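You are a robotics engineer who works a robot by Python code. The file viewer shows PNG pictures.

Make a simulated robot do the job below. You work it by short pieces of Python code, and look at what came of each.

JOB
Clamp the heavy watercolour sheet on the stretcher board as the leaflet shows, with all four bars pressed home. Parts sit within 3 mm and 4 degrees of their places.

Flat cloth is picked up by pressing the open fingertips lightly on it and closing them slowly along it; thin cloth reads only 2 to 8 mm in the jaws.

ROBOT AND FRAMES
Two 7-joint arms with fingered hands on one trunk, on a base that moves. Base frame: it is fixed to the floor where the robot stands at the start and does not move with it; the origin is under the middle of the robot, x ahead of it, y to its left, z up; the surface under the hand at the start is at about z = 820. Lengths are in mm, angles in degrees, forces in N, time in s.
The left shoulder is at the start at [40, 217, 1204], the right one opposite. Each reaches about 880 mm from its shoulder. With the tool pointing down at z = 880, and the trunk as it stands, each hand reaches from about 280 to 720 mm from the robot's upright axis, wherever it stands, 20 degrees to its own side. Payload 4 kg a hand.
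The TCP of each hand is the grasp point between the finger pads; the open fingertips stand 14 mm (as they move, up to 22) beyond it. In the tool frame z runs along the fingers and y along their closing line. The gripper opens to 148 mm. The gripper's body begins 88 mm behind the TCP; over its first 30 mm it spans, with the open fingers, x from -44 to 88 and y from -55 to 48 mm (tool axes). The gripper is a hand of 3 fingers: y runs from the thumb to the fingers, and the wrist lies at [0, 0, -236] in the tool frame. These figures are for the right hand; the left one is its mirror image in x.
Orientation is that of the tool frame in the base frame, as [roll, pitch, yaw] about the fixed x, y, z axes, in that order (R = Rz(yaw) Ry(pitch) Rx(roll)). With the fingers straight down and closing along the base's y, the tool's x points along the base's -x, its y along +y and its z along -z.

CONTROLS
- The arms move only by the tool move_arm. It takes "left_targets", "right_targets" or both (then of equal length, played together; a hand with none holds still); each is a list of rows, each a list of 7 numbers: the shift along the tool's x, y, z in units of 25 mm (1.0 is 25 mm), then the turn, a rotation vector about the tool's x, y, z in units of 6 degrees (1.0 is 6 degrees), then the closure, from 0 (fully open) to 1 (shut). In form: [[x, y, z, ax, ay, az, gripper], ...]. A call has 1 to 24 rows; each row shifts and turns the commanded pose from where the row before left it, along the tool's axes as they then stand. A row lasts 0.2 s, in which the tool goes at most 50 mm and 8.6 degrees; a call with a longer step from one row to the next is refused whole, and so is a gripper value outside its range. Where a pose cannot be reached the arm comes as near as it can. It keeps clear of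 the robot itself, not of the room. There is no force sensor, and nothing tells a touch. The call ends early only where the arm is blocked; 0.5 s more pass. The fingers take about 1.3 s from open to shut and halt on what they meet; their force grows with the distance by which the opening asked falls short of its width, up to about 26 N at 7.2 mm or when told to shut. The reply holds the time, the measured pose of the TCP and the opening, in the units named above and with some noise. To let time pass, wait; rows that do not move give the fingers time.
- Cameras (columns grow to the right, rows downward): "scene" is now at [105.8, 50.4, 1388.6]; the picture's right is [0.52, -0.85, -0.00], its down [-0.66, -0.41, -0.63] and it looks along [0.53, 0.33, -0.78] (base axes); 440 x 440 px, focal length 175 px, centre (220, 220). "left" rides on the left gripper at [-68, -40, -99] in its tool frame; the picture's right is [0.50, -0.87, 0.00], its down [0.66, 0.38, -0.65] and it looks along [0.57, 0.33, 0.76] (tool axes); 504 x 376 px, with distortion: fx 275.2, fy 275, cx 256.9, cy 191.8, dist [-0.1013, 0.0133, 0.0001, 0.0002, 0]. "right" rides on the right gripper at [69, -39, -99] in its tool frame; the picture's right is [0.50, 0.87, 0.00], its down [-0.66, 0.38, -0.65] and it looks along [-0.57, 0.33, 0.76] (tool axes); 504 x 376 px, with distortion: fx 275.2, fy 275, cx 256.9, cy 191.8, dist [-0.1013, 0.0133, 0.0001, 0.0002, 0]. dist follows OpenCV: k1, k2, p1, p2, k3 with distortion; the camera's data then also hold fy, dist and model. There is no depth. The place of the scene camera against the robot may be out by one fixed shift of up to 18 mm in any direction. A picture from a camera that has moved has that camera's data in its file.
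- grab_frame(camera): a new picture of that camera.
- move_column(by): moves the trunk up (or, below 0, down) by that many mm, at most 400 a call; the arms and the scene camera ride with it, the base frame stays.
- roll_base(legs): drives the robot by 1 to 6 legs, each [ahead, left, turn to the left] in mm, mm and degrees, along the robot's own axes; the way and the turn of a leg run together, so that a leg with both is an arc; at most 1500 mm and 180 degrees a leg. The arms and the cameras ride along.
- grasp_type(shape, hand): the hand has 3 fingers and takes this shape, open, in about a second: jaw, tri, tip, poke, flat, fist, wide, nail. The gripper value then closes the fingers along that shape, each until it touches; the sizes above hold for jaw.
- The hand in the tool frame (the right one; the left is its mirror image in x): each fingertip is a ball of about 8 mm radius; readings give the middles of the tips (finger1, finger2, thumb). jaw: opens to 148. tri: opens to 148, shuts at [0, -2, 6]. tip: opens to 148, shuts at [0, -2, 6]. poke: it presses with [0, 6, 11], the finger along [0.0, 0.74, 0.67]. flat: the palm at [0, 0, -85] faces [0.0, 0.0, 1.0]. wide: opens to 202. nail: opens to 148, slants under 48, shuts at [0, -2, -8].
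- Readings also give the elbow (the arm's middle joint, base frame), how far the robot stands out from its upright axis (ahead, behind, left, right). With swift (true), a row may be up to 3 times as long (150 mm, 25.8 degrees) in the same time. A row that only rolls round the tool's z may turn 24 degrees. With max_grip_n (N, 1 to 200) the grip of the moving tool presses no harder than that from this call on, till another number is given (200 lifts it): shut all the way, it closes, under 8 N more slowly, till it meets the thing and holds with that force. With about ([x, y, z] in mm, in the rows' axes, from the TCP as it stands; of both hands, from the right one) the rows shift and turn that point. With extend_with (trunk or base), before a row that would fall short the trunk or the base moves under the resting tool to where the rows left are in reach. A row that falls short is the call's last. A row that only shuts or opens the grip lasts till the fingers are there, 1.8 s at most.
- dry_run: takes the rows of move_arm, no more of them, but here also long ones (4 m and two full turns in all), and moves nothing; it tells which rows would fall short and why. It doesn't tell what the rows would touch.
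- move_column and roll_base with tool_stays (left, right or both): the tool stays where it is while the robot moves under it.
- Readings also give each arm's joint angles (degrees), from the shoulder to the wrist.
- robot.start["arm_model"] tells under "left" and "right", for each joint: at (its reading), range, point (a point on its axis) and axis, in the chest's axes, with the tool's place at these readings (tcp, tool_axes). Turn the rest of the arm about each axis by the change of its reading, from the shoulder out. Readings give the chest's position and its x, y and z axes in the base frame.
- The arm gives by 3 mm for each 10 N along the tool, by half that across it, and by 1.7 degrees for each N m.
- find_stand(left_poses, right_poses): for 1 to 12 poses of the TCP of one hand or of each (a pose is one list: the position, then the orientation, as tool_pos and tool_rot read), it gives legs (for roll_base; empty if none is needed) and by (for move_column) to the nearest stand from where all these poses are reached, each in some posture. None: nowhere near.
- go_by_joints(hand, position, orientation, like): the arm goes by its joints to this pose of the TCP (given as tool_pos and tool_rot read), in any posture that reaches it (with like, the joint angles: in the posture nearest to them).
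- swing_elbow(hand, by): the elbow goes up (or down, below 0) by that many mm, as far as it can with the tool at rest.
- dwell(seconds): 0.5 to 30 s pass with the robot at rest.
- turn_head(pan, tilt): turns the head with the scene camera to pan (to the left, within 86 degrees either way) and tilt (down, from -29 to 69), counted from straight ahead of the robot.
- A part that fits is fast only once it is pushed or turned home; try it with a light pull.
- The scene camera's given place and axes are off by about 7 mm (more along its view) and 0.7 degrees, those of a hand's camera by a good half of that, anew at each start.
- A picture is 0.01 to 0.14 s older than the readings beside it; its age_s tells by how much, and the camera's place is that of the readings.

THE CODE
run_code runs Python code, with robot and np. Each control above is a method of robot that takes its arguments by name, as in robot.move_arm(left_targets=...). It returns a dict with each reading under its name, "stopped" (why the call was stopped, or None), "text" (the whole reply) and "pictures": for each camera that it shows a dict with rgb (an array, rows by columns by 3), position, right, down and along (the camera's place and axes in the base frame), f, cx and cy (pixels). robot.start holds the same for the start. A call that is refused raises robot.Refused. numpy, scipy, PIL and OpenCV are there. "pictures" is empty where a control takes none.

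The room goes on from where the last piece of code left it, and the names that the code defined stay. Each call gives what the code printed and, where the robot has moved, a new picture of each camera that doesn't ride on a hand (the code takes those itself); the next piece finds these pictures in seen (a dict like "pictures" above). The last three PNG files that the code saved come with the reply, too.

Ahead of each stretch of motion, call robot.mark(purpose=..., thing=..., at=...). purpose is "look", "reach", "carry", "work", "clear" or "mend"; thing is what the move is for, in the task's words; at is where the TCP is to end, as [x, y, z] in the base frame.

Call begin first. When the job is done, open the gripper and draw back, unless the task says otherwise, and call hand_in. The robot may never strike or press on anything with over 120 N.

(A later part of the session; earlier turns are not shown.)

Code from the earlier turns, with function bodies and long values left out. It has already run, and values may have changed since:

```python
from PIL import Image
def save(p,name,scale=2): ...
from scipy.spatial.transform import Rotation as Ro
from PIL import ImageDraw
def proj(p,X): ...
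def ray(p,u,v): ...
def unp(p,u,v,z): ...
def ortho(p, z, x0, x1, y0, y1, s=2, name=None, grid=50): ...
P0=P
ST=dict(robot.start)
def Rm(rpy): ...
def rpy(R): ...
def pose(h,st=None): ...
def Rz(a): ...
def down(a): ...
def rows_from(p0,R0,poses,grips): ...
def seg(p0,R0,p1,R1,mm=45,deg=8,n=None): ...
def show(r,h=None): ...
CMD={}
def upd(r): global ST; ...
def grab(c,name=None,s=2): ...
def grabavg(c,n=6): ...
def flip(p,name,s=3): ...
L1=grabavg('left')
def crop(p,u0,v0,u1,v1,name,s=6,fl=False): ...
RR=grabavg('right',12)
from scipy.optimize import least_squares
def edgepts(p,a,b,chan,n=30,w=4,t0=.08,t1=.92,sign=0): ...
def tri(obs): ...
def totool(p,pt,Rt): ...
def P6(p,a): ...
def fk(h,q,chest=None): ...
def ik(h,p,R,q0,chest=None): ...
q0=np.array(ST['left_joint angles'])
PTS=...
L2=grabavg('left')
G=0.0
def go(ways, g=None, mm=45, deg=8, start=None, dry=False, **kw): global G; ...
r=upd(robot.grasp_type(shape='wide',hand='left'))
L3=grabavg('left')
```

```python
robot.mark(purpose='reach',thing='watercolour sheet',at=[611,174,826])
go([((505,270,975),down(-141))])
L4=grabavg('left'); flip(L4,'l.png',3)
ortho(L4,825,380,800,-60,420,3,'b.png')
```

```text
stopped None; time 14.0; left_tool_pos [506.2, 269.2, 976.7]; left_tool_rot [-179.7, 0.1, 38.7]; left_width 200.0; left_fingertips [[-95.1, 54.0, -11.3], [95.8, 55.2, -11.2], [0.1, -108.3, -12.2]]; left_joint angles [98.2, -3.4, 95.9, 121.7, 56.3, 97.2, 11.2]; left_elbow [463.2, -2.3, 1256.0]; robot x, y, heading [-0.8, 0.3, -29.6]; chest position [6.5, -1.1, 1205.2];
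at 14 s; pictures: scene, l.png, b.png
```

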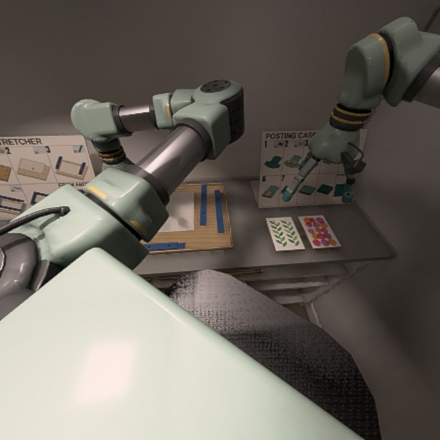

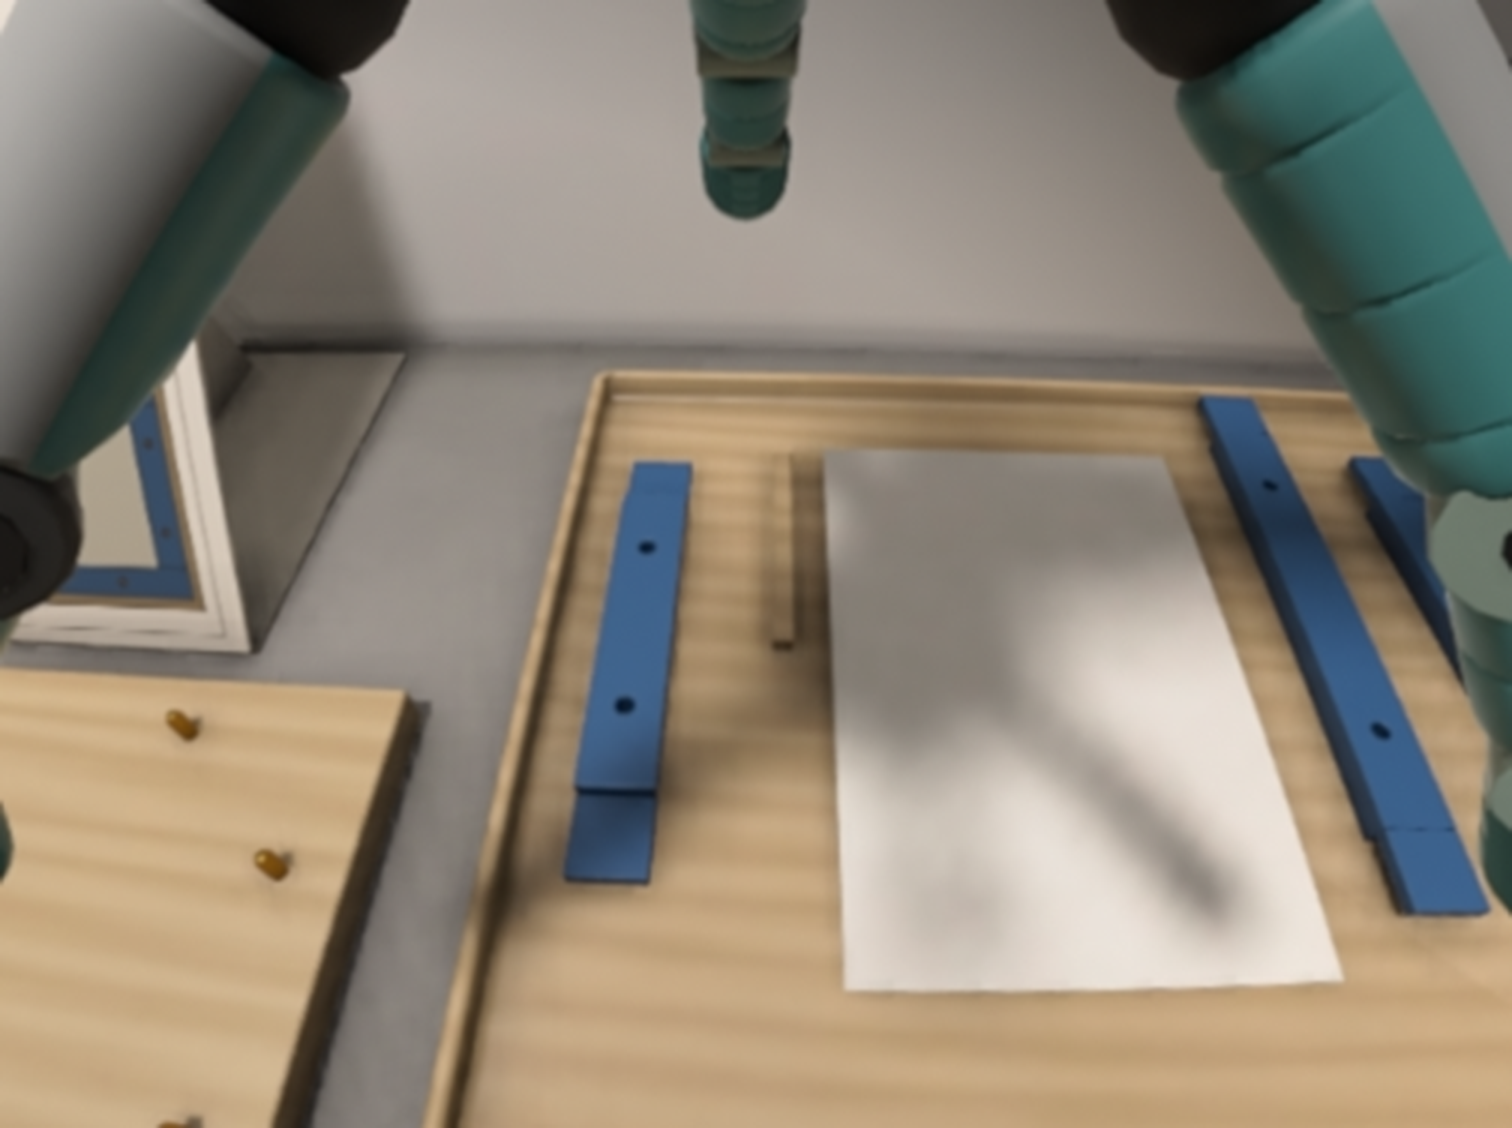

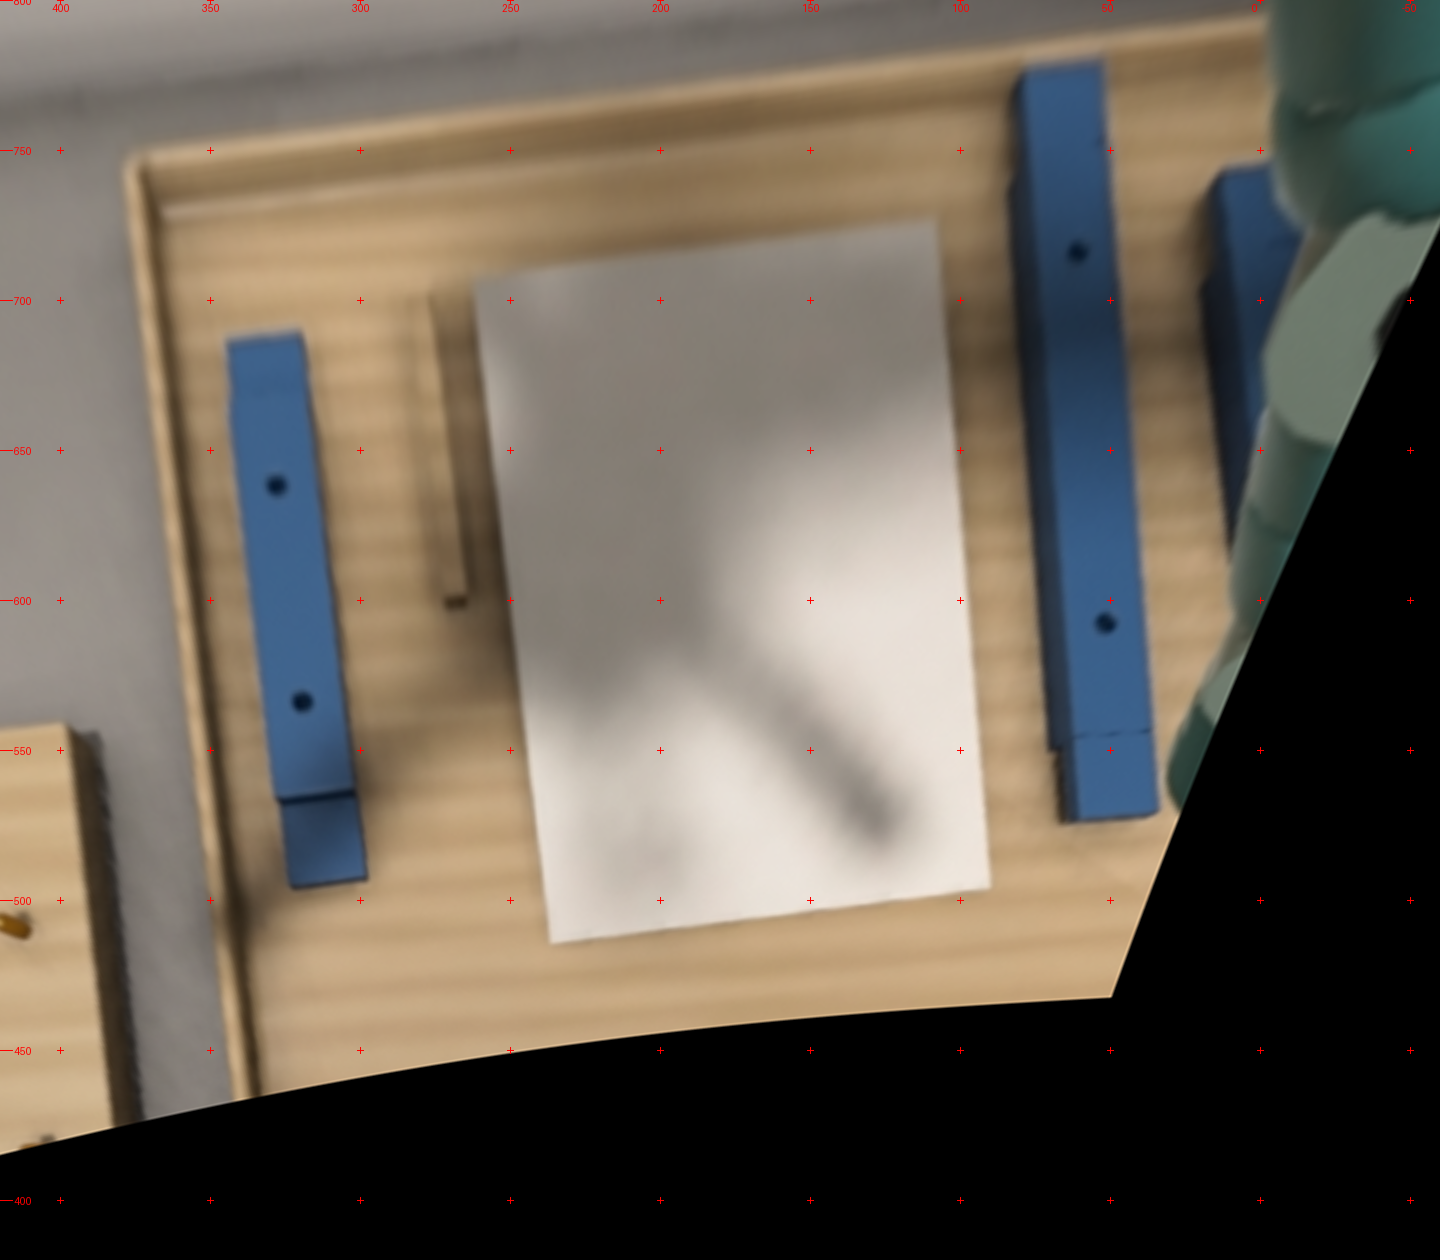

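```python
from scipy import ndimage as ni
def blob(p,uv,kind,R=9):
    u,v=uv
    if not np.isfinite(u) or u<R+2 or v<R+2 or u>503-R-2 or v>375-R-2: return None
    for it in range(3):
        iu,iv=int(round(u)),int(round(v))
        if iu<R or iv<R or iu>503-R or iv>375-R: return None
        a=p['rgb'][iv-R:iv+R+1,iu-R:iu+R+1].astype(float)
        if kind=='pin': c=a[...,2]/(a[...,0]+1); bg=np.median(np.r_[c[0],c[-1],c[:,0],c[:,-1]]); w=np.clip((bg-c)/0.18,0,1); 
        else:
            c=a[...,2]-0.6*a[...,0]; bg=np.median(c[R-5:R+6,R-5:R+6][c[R-5:R+6,R-5:R+6]>np.percentile(c[R-5:R+6,R-5:R+6],50)]); w=np.clip((bg-c)/(0.6*bg),0,1)
        lab,n=ni.label(w>0.4)
        if n==0: return None
        cm=np.array(ni.center_of_mass(w>0.4,lab,range(1,n+1))); k=np.argmin(np.linalg.norm(cm-R,axis=1))+1
        m=ni.binary_fill_holes(lab==k); w2=np.where(ni.binary_erosion(m),1,w)*ni.binary_dilation(m)
        w2=np.clip(w2-0.2,0,None)
        cy,cx=ni.center_of_mass(w2); u,v=iu-R+cx,iv-R+cy
    return np.array([u,v])
def quad(p,cs,chan,w=4,t0=.08,t1=.92):
    Ns=[]
    for i in range(4):
        e=edgepts(p,cs[i],cs[(i+1)%4],chan,w=w,t0=t0,t1=t1); ds=np.array([ray(p,*q) for q in e])
        for k in range(3):
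            n=np.linalg.svd(ds)[2][-1]; r=np.abs(ds@n); ds=ds[r<max(3*np.median(r),0.0005)]
        Ns.append(n)
    rays=[np.cross(Ns[i-1],Ns[i]) for i in range(4)]; rays=[r*np.sign(r@p['along']) for r in rays]
    return np.array([proj(p,p['position']+200*r/np.linalg.norm(r)) for r in rays])
L0=P0['left']; L0['tool']=pose('left',robot.start)
pins0={'pLn':(393,616),'pLf':(466,624),'pFl':(515,578),'pFr':(530,456),'pRf':(492,401),'pRn':(420,393),'pNr':(371,438),'pNl':(356,562)}
holes0={'S1n':(561,319),'S1f':(631,326),'L1n':(586,58),'L1f':(705,66),'L2n':(548,-15),'L2f':(670,-3),'S2r':(419,166)}
VIEWS={'L0':L0,'L1':L1,'L2':L2,'L3':L3,'L4':L4,'RR':RR}
OBS=[]
vis={'L0':['pLn','pLf','pNl'],'L1':['pLf','pFl','pFr','pRf','S1f'],'L2':['pLf','pFl','pFr','pRf','S1f'],'L3':list(pins0)+['S1n','S1f'],'L4':['pFr','pRf','S1n','S1f','L1n','L1f'],'RR':list(holes0)}
for vn,names in vis.items():
    p=VIEWS[vn]
    for n in names:
        X=[*pins0[n],835] if n in pins0 else [*holes0[n],834]
        s=proj(p,X); b=blob(p,s,'pin' if n in pins0 else 'hole')
        print(vn,n,s.round(1),None if b is None else (b-s).round(1))
        if b is not None: OBS.append((vn,n,b))
shc=np.array([[498.4,86,824],[481.9,235.4,823],[690.9,258.1,838],[707.3,108.6,839]])
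for vn in ('RR','L4'):
    p=VIEWS[vn]; ch=p['rgb'][...,2].astype(float)/(p['rgb'][...,0]+1.)
    if vn=='RR': q=proj(p,shc)
    else: q=np.array([(1342,980),(846,990),(825,450),(1164,457)])/3; q=np.array([503.5,375.5])-q
    q=quad(p,q,p['rgb'][...,2].astype(float) if vn=='RR' else ch); print(vn,q.round(1))
    for i in range(4): OBS.append((vn,'sh%d'%i,q[i]))
for vn,p in VIEWS.items():
    if vn!='RR':
        t=totool(p,*p['tool']); print(vn,t['position'].round(1),t['along'].round(4),t['right'].round(4))
```

```text
L0 pLn [160.5  48.4] [0.8 4.8]
L0 pLf [115.   -2.3] None
L0 pNl [212.3  51.1] [1.6 5.3]
L1 pLf [272.2  65.6] [ 0.2 -0.8]
L1 pFl [219.7  84.5] [0.2 0. ]
L1 pFr [114.4  58.5] [-0.8 -0.3]
L1 pRf [62.   8.5] None
L1 S1f [12.1 91.7] [-1.3 -0.3]
L2 pLf [268.7  65.6] [ 0.1 -0.5]
L2 pFl [216.7  84.2] [0.4 0.5]
L2 pFr [111.9  58.1] [-0.6  0. ]
L2 pRf [59.6  8.4] None
L2 S1f [10.  90.7] None
L3 pLn [378.9 104.9] [0.3 1.2]
L3 pLf [349.8 162.7] [ 0.9 -0. ]
L3 pFl [297.3 183.8] [1.2 0.4]
L3 pFr [197.2 168.2] [0.5 0.2]
L3 pRf [153.3 128.3] [ 0.1 -0. ]
L3 pRn [152.1  59.3] [-0.4  0.2]
L3 pNr [211.5  18.2] [ 0.2 -1. ]
L3 pNl [350.8  49.6] [-0.1 -0.6]
L3 S1n [ 81.8 159.6] [-2.5 -0.6]
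L3 S1f [ 91.5 201.4] [-1.3 -0.8]
L4 pFr [433.5 134.5] [ 9.  -0.8]
L4 pRf [402.9  88.6] [ 9.9 -1.2]
L4 S1n [297.2 140.4] [-2.  -0.1]
L4 S1f [288.3 193.2] [-0.5 -0.2]
L4 L1n [ 42.3 131.2] [1.  0.5]
L4 L1f [ 78.6 213.1] [1.5 0.2]
RR S1n [403.5 172.5] [-0.6 -2.4]
RR S1f [376.4 200.9] [-0.3 -2.1]
RR L1n [261.3 108.5] [ 0.1 -4.2]
RR L1f [228.1 171.2] [-1.3 -2.4]
RR L2n [225.8  55.9] [-0.2 -0.6]
RR L2f [196.7 135.9] [-0.2 -1.2]
RR S2r [406.6  41.9] [-0.3 -0.3]
RR [[314.8  60.4]
 [403.  106.4]
 [326.8 209.7]
 [250.4 184.8]]
L4 [[ 55.1  48.2]
 [222.2  45. ]
 [229.8 226.3]
 [115.5 223.4]]
L0 [-69.4 -41.2 -99.6] [0.5657 0.3292 0.7561] [ 0.5008 -0.8655  0.0022]
L1 [-70.  -40.5 -99.4] [0.5659 0.3294 0.7559] [ 0.4999 -0.8661  0.0031]
L2 [ -69.2  -39.1 -100.6] [0.5664 0.3263 0.7568] [ 4.991e-01 -8.665e-01 -2.000e-04]
L3 [-68.5 -37.7 -98.7] [0.5659 0.3276 0.7566] [ 5.006e-01 -8.657e-01  6.000e-04]
L4 [-68.3 -39.  -98.8] [0.5682 0.3262 0.7555] [ 4.984e-01 -8.670e-01 -5.000e-04]
at 14 s; pictures: none, as the robot has not moved
```

```python
def corr(p,c):
    # c: camera-frame shift (3) and rotation (3, deg)
    A=np.array([p['right'],p['down'],p['along']]).T
    U,_,Vt=np.linalg.svd(A); A=U@Vt
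    q=dict(p); q['position']=np.array(p['position'])+A@c[:3]; A2=A@Ro.from_rotvec(c[3:6],degrees=True).as_matrix()
    q['right'],q['down'],q['along']=A2.T; return q
def BA(OBS,X0,verbose=True,extra=None):
    names=sorted({n for _,n,_ in OBS}); vs=sorted({v for v,_,_ in OBS})
    x0=np.r_[np.zeros(12+6*len(vs)),np.concatenate([X0[n] for n in names])]
    def un(x):
        cams={v:corr(corr(VIEWS[v],x[6:12] if v.startswith('R') else x[:6]),x[12+6*i:18+6*i]) for i,v in enumerate(vs)}
        X={n:x[12+6*len(vs)+3*i:][:3] for i,n in enumerate(names)}
        return cams,X
    def f(x):
        cams,X=un(x)
        r=[(proj(cams[v],X[n])-uv)/0.35 for v,n,uv in OBS]
        r+=[x[:12]/np.tile([2.5,2.5,2.5,.3,.3,.3],2), x[12:12+6*len(vs)]/np.tile([.5,.5,.5,.1,.1,.1],len(vs))]
        zp=np.array([X[n][2] for n in names if n[0]=='p']); r.append((zp-zp.mean())/0.3)
        zh=np.array([X[n][2] for n in names if n[0] in 'SL']); r.append((zh-zh.mean())/0.3)
        if extra: r.append(extra(x,cams,X))
        return np.nan_to_num(np.concatenate(r))
    s=least_squares(f,x0,loss='soft_l1',f_scale=2); cams,X=un(s.x)
    if verbose:
        cov=np.linalg.inv(s.jac.T@s.jac); sd=np.sqrt(np.diag(cov))
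        print('left',s.x[:6].round(2),sd[:6].round(2),'right',s.x[6:12].round(2))
        for i,n in enumerate(names): print(n,X[n].round(1),sd[12+6*len(vs)+3*i:][:3].round(1))
        rs=np.array([proj(cams[v],X[n])-uv for v,n,uv in OBS]); print('rms',rs.std(), [(v,n,r.round(1)) for (v,n,uv),r in zip(OBS,rs) if np.abs(r).max()>0.7])
    return s.x[:6],cams,X
X0={**{n:np.array([*v,835.]) for n,v in {**pins0,**holes0}.items()},**{'sh%d'%i:shc[i] for i in range(4)}}
CL,cams,X=BA(OBS,X0)
print([np.linalg.norm(X['sh%d'%i]-X['sh%d'%((i+1)%4)]).round(1) for i in range(4)])
for a,b in [('pLn','pLf'),('pRn','pRf'),('pFl','pFr'),('pNl','pNr'),('pLn','pRn'),('pLf','pRf'),('pFl','pNl'),('pFr','pNr'),('S1n','S1f'),('L1n','L1f'),('L2n','L2f')]: print(a,b,np.linalg.norm(X[a]-X[b]).round(1))
```

```text
left [ 1.27 -2.44 -1.83 -0.18 -0.04  0.02] [1.11 1.63 1.57 0.2  0.19 0.13] right [ 0.52  1.58  3.25 -0.14  0.28 -0.27]
L1f [703.4  66.7 834.1] [1.8 1.8 2.4]
L1n [583.3  58.6 834.2] [1.3 1.7 2.4]
L2f [6.707e+02 3.000e-01 8.342e+02] [1.9 2.1 2.4]
L2n [550.4 -12.  834.2] [1.4 2.  2.4]
S1f [628.2 325.1 834.2] [1.3 1.  2.4]
S1n [558.6 316.9 834.2] [1.  0.9 2.4]
S2r [421.1 167.2 834.2] [1.1 1.4 2.4]
pFl [507.1 577.4 843.3] [1.  0.8 2.2]
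pFr [521.5 457.8 843.3] [0.8 0.8 2.2]
pLf [458.8 621.4 843.3] [0.9 0.8 2.2]
pLn [389.4 613.4 843.3] [0.8 0.8 2.2]
pNl [352.  559.7 843.3] [0.7 0.7 2.2]
pNr [366.2 439.8 843.3] [0.7 0.7 2.2]
pRf [484.4 404.2 843.4] [0.8 0.7 2.2]
pRn [414.8 395.9 843.3] [0.7 0.7 2.2]
sh0 [501.   88.8 824.1] [1.1 1.5 2.4]
sh1 [483.  236.7 823.1] [0.9 0.9 2.5]
sh2 [692.8 263.2 836.8] [1.8 1.3 2.7]
sh3 [710.8 114.  837.6] [1.9 1.6 2.6]
rms 0.0793399554820508 []
[np.float64(149.0), np.float64(211.9), np.float64(150.3), np.float64(211.7)]
pLn pLf 69.8
pRn pRf 70.1
pFl pFr 120.4
pNl pNr 120.7
pLn pRn 219.0
pLf pRf 218.7
pFl pNl 156.1
pFr pNr 156.3
S1n S1f 70.0
L1n L1f 120.3
L2n L2f 120.9
at 14 s; pictures: none, as the robot has not moved
```

```python
def tiltR(heading,deg): # raise the side at 'heading' by deg
    h=np.radians(heading); return Ro.from_rotvec(np.array([np.sin(h),-np.cos(h),0])*np.radians(deg)).as_matrix()
sc=np.mean([X['sh%d'%i] for i in range(4)],0)
su=(X['sh2']+X['sh3']-X['sh0']-X['sh1']); su/=np.linalg.norm(su); hd=np.degrees(np.arctan2(su[1],su[0])); print(sc,su,hd)
Rg=tiltR(hd,3.7)@down(hd-150)
pg=sc+su*18.3; print(pg, Rg@[.866,.5,0])
ppre=pg-Rg[:,2]*45
go([(ppre+[-15,12,25],Rg,0.07),(ppre,Rg,0.09)])
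ps=[grab('left') for i in range(12)]
print(np.std([p['position'] for p in ps],0),np.std([p['along'] for p in ps],0))
L5=grabavg('left',12); flip(L5,'l.png',3)
```

```text
[596.9021928  175.67484059 830.42222502] [0.99045899 0.12186503 0.06434216] 7.01435806038968
[615.02759223 177.90497057 831.59968661] [0.99042656 0.12184824 0.06453089]
stopped None; time 16.2; left_tool_pos [612.0, 178.7, 877.5]; left_tool_rot [177.9, -3.3, 37.0]; left_width 183.6; left_fingertips [[-86.3, 50.3, -6.7], [87.0, 50.2, -5.8], [0.0, -100.5, -6.3]]; left_joint angles [81.6, -11.7, 96.1, 101.3, 73.1, 98.3, 35.5]; left_elbow [432.6, -49.6, 1149.1]; robot x, y, heading [-0.8, 0.3, -29.6]; chest position [6.5, -3.0, 1206.1]; 
[1.13686838e-13 2.84217094e-14 2.27373675e-13] [0.00000000e+00 0.00000000e+00 1.11022302e-16]
at 16 s; pictures: scene, l.png
```

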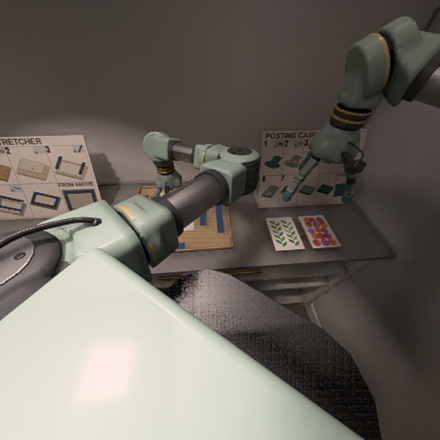

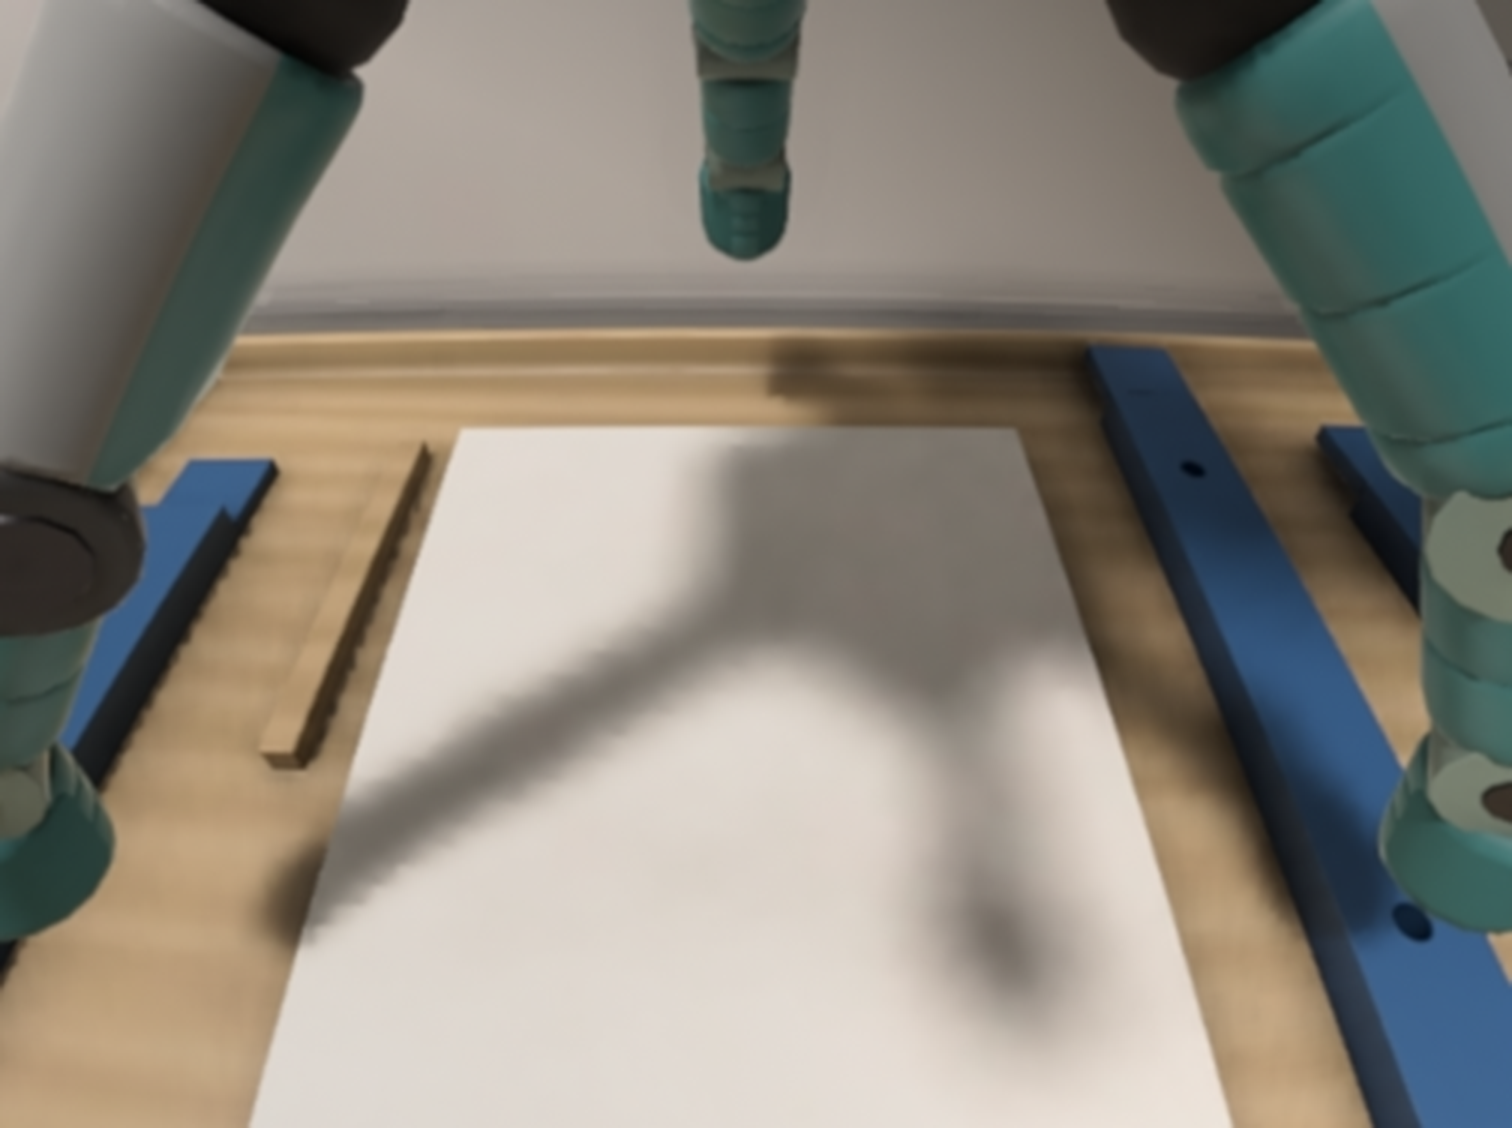

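```python
CM=np.array([-68.4,-39.5,-99.]); 
_al=np.array([0.5665,0.3271,0.7564]); _al/=np.linalg.norm(_al); _ri=np.array([.5,-np.sqrt(.75),0]); _ri-=_al*(_ri@_al); _ri/=np.linalg.norm(_ri)
CA=np.array([_ri,np.cross(_al,_ri),_al]).T
def toolof(p):
    A=np.array([p['right'],p['down'],p['along']]).T; U,_,Vt=np.linalg.svd(A); R=U@Vt@CA.T
    return np.array(p['position'])-R@CM,R
for vn,p in {**VIEWS,'L5':L5}.items():
    if vn!='RR':
        t,R=toolof(p); print(vn,t.round(1),(t-p['tool'][0]).round(1),Ro.from_matrix(R.T@p['tool'][1]).as_rotvec(degrees=True).round(2))
print('cmd',CMD['left'][0],rpy(CMD['left'][1]),rpy(toolof(L5)[1]))
VIEWS['L5']=L5
c5=corr(L5,CL)
for n in ['L1f','L1n']:
    s=proj(c5,X[n]); b=blob(L5,s,'hole'); print(n,s,b)
    if b is not None and n=='L1f': OBS.append(('L5',n,b))
def overlay(p,name,lines=(),pts=(),balls=(),s=3,box=None):
    im=Image.fromarray(p['rgb']).resize((504*s,376*s),Image.BICUBIC); D=ImageDraw.Draw(im)
    T=lambda X:(proj(p,X)+.5)*s
    for l in lines:
        l=np.array(l,float)
        for a,b in zip(l[:-1],l[1:]):
            q=T(a+(b-a)*np.linspace(0,1,20)[:,None]); q=q[np.isfinite(q).all(1)]
            if len(q)>1: D.line([tuple(x) for x in q],fill=(255,0,0))
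    for x in pts:
        u,v=T(x)
        if np.isfinite(u): D.line([(u-5,v),(u+5,v)],fill=(0,255,0)); D.line([(u,v-5),(u,v+5)],fill=(0,255,0))
    for c,r in balls:
        d=np.array(c)-p['position']; d/=np.linalg.norm(d); e1=np.cross(d,p['right']); e1/=np.linalg.norm(e1); e2=np.cross(d,e1)
        q=T(np.array([c+r*(np.cos(t)*e1+np.sin(t)*e2) for t in np.linspace(0,2*np.pi,40)])); q=q[np.isfinite(q).all(1)]
        if len(q)>1: D.line([tuple(x) for x in q],fill=(255,255,0))
    if box: im=im.crop([b*s for b in box])
    im.rotate(180).save(name)
t5,R5=toolof(L5)
overlay(c5,'a.png',lines=[[X['sh%d'%(i%4)] for i in range(5)]],balls=[(t5+R5@np.array(f),8) for f in ST['left_fingertips']],pts=[X['L1f'],X['L1n']])
for i in range(4): 
    q=R5.T@(X['sh%d'%i]-t5); print(Rz(-30)@q)
```

```text
L0 [ 333.4  509.6 1105.2] [ 1.1 -1.4  0.6] [ 0.12  0.04 -0.05]
L1 [ 409.5  578.7 1051.5] [-1.6 -1.  -0. ] [0.17 0.05 0.01]
L2 [ 405.9  580.5 1053. ] [-0.6 -0.9  1.3] [-0.02  0.02  0.05]
L3 [401.3 488.4 999.1] [ 1.3 -1.3 -0.3] [ 0.02  0.03 -0.04]
L4 [506.7 269.1 976.6] [ 0.5 -0.1 -0.1] [ 0.01 -0.08  0.11]
L5 [611.4 176.5 876.8] [-0.6 -2.2 -0.7] [-0.04  0.17 -0.05]
cmd [612.14537277 177.55034533 876.50588943] [178.14806926  -3.20373655  37.06615211] [177.93994528  -3.13526783  36.94537663]
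L1f [106.43494221 219.39727334] [105.80105967 219.02423197]
L1n [34.94994241 69.97683121] [30.8389377  69.33433152]
[-123.32053787   73.5762173    45.00567343]
[-123.47827274  -75.39621891   45.38761891]
[ 88.40678305 -76.50032107  45.5256898 ]
[88.40944614 73.80558004 45.27618799]
at 16 s; pictures: a.png
```

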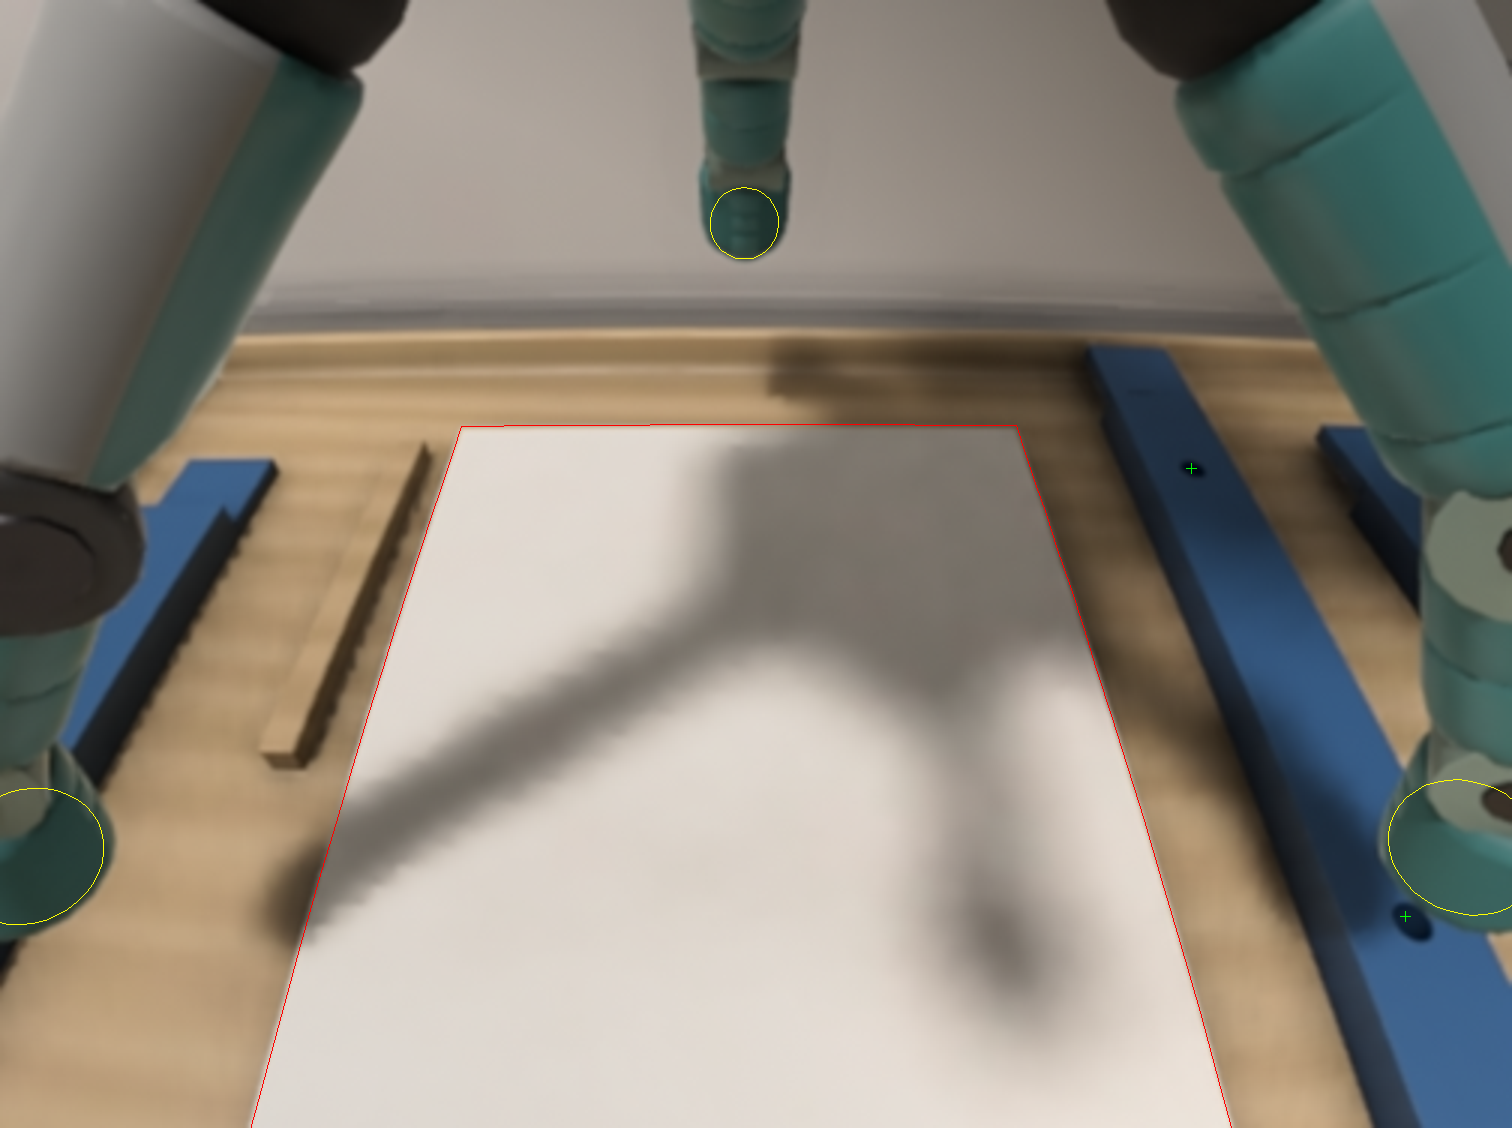

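```python
def rel(ds,g=None,**kw):
    # ds: list of tool-frame steps [dx,dy,dz,(rx,ry,rz deg),(g)]
    global G
    rows=[]; p,R=CMD['left']
    for d in ds:
        d=list(d); w=d[3:6] if len(d)>=6 else [0,0,0]
        if len(d) in (4,7): G=d[-1]
        elif g is not None: G=g
        rows.append([d[0]/25,d[1]/25,d[2]/25,w[0]/6,w[1]/6,w[2]/6,G]); p=p+R@np.array(d[:3],float); R=R@Ro.from_rotvec(w,degrees=True).as_matrix()
    rows=[[float(x) for x in r] for r in rows]
    r=upd(robot.move_arm(left_targets=rows,**kw)); CMD['left']=(p,R)
    if r['stopped']: print('STOPPED',r['text'])
    show(r,'left'); print('cmd',p.round(1),rpy(R).round(1)); return r
rel([(0.2,-0.3,16),(0,0,14),(0,0,10),(0,0,6.5)])
L6=grabavg('left',6); t6,R6=toolof(L6); print(t6)
overlay(corr(L6,CL),'a.png',lines=[[X['sh%d'%(i%4)] for i in range(5)]],balls=[(t6+R6@np.array(f),8) for f in ST['left_fingertips']])
```

```text
stopped None; time 17.5; left_tool_pos [615.6, 178.9, 831.4]; left_tool_rot [178.2, -3.2, 36.9]; left_width 183.6; left_fingertips [[-86.3, 50.3, -6.7], [87.0, 50.2, -5.8], [0.0, -100.5, -6.3]]; left_joint angles [76.7, -11.1, 97.6, 97.8, 79.0, 95.4, 38.7]; left_elbow [428.4, -43.8, 1116.5]; robot x, y, heading [-0.8, 0.3, -29.6]; chest position [5.0, -2.5, 1202.6]; 
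cmd [615.1 178.3 830.1] [178.1  -3.2  37.1]
[615.51500452 175.39623757 830.51890399]
at 18 s; pictures: scene, a.png
```

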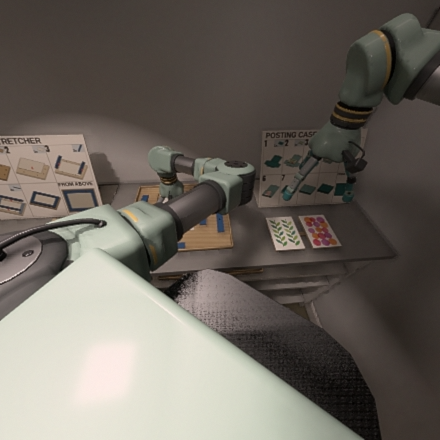

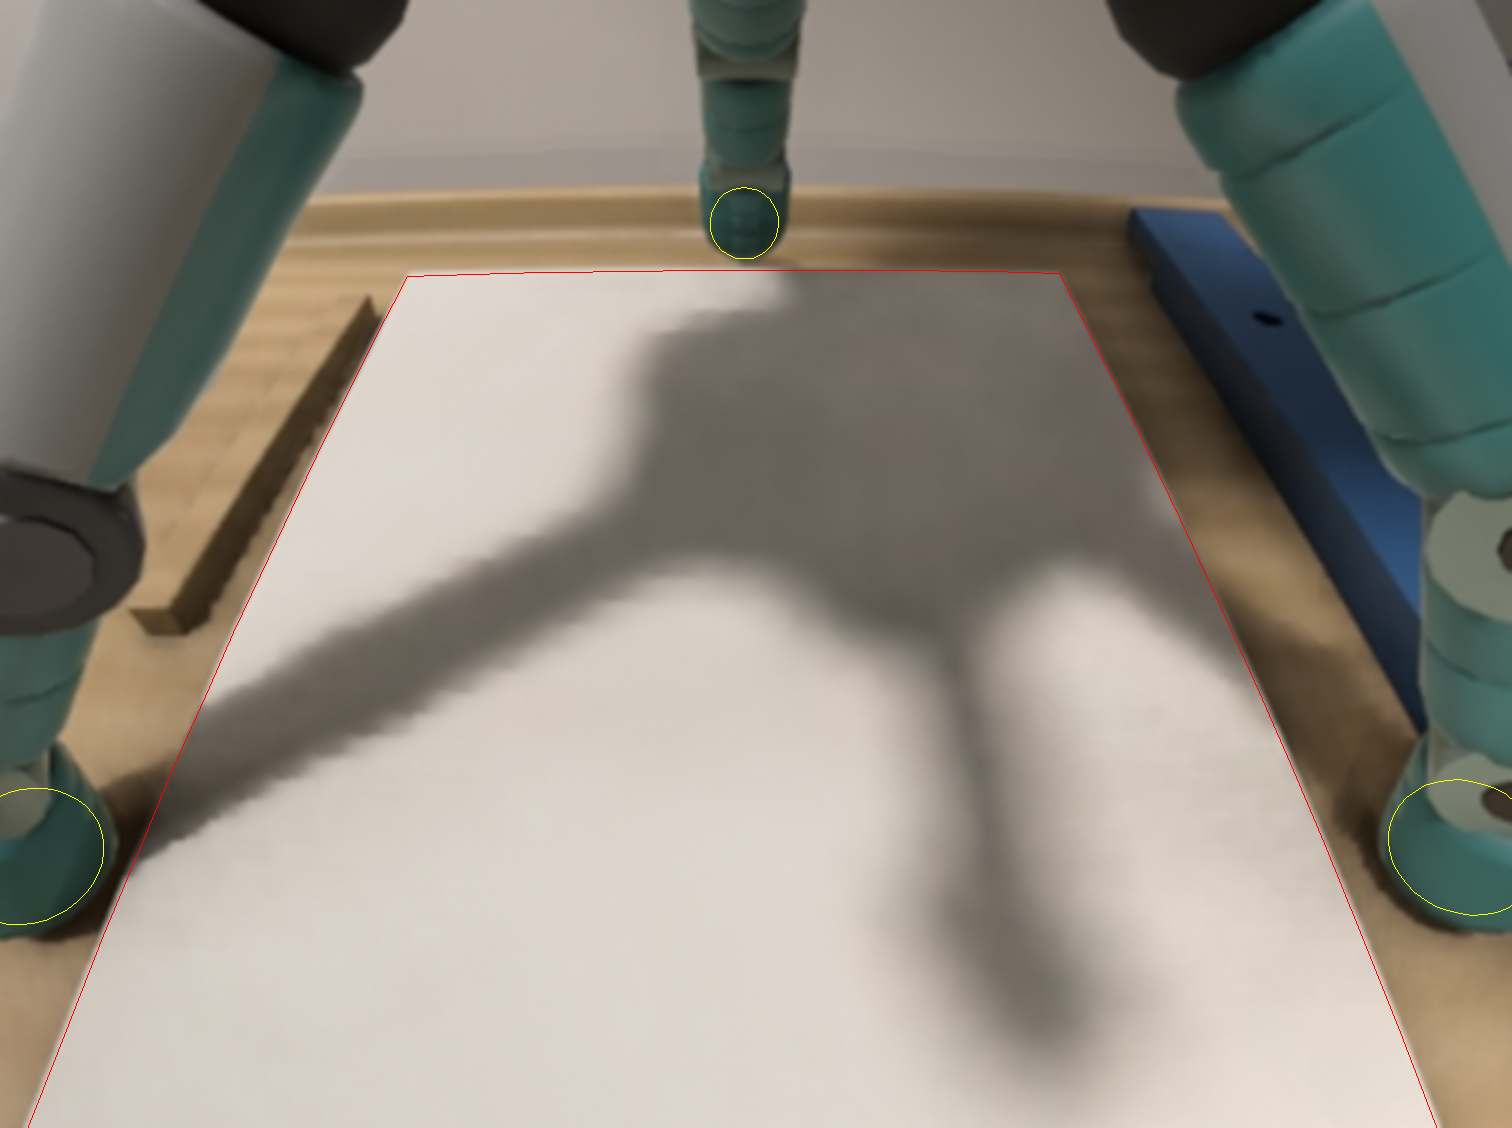

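```python
rel([(0.5,-0.9,1.0,0.115),(0,0,0,0.14),(0,0,0,0.17)],max_grip_n=7)
def sheet_in_tool(p,W=149,L=211,z0=-1.5,x0=None,verbose=True):
    c=totool(corr(p,CL),*toolof(p)); Q=Rz(30)
    ch=p['rgb'][...,2].astype(float)/(p['rgb'][...,0]+1.)
    def cs(x):
        R=Q@Ro.from_rotvec(x[3:],degrees=True).as_matrix()
        return np.array([x[:3]+R@np.array(k) for k in [(-L/2,W/2,0),(L/2,W/2,0),(L/2,-W/2,0),(-L/2,-W/2,0)]])
    x=np.r_[Q@[-17.5,0,0]+[0,0,z0],0,0,0] if x0 is None else x0.copy()
    for it in range(3):
        C=cs(x); E=[]
        for i in range(3):
            for t in np.linspace(.03,.97,60):
                a=C[i]+(C[i+1]-C[i])*t; d=(C[i+1]-C[i]); d/=np.linalg.norm(d)
                if min(np.linalg.norm(a[:2]-np.array(f[:2])) for f in ST['left_fingertips'])<24: continue
                ua,ub=proj(c,a-d),proj(c,a+d)
                if not(8<ua[0]<495 and 8<ua[1]<368): continue
                e=edgepts(p,ua,ub,ch,n=1,w=7 if it==0 else 4,t0=.5,t1=.5)
                if len(e): E.append((i,ray(c,*e[0])))
        def f(x):
            C=cs(x); N=[np.cross(C[i]-c['position'],C[i+1]-c['position']) for i in range(3)]; N=[n/np.linalg.norm(n) for n in N]
            return np.r_[[275*N[i]@d for i,d in E],x[3:5]*0.5]
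        s=least_squares(f,x,loss='cauchy',f_scale=.4); x=s.x
    if verbose: print('sheet in tool (cam-heading axes)',(Q.T@x[:3]).round(1),'rot',x[3:].round(2),'med res',np.median(np.abs(s.fun)).round(2),len(E))
    return x,cs(x),c
L7=grabavg('left',6); x7,C7,c7=sheet_in_tool(L7)
overlay(c7,'a.png',lines=[C7],balls=[(np.array(f),8) for f in ST['left_fingertips']])
```

```text
stopped None; time 19.0; left_tool_pos [615.4, 178.4, 832.8]; left_tool_rot [178.3, -3.2, 37.0]; left_width 174.7; left_fingertips [[-79.8, 46.7, -0.3], [77.9, 44.0, -0.5], [0.5, -92.4, -1.8]]; left_joint angles [76.9, -11.0, 97.5, 97.5, 78.5, 95.5, 38.9]; left_elbow [428.0, -42.8, 1119.2]; robot x, y, heading [-0.8, 0.3, -29.6]; chest position [5.6, -1.5, 1203.9]; 
cmd [615.  179.3 829.1] [178.1  -3.2  37.1]
sheet in tool (cam-heading axes) [-21.6  -0.4  -0.2] rot [ 0.09  0.12 -0.86] med res 0.08 106
at 19 s; pictures: scene, a.png
```

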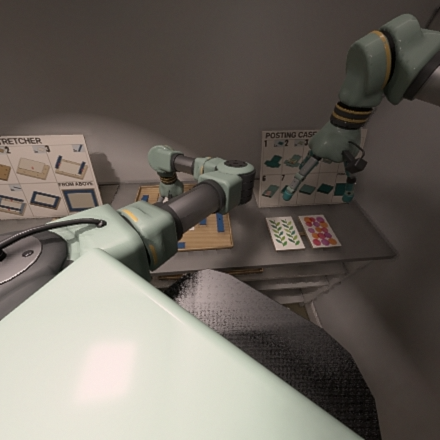

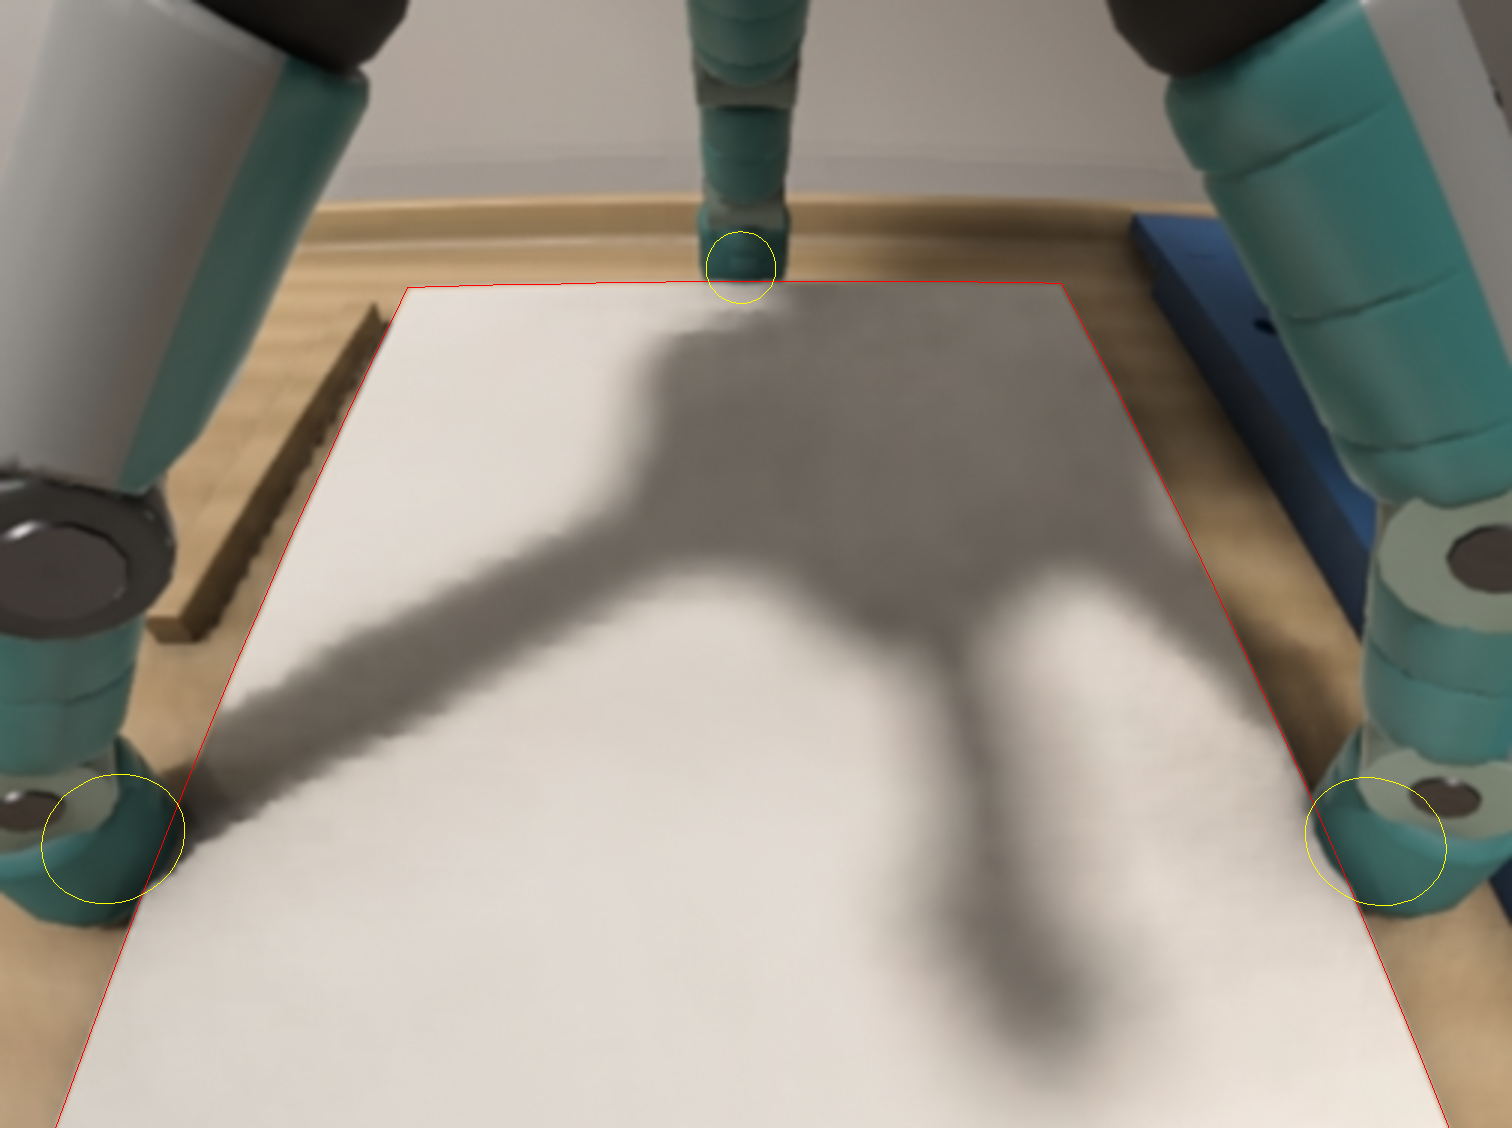

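```python
robot.mark(purpose='carry',thing='watercolour sheet',at=[434,528,848])
rel([(0,0,-3),(0,0,-5),(0,0,-7),(0,0,-9),(0,0,-10)])
L8=grabavg('left',6); x8,C8,c8=sheet_in_tool(L8,x0=x7)
overlay(c8,'a.png',lines=[C8],balls=[(np.array(f),8) for f in ST['left_fingertips']])
```

```text
stopped None; time 20.7; left_tool_pos [612.5, 177.4, 864.0]; left_tool_rot [178.2, -3.2, 36.9]; left_width 166.0; left_fingertips [[-78.9, 45.8, -0.2], [79.1, 45.2, -0.3], [0.3, -91.3, 0.1]]; left_joint angles [80.5, -11.7, 96.7, 100.7, 74.6, 97.3, 36.2]; left_elbow [430.7, -46.6, 1138.7]; robot x, y, heading [-0.8, 0.3, -29.6]; chest position [5.6, -1.6, 1202.5]; 
cmd [612.8 179.  863. ] [178.1  -3.2  37.1]
sheet in tool (cam-heading axes) [-26.9   0.1   0.2] rot [ 1.13  1.25 -0.87] med res 0.29 105
at 21 s; pictures: scene, a.png
```

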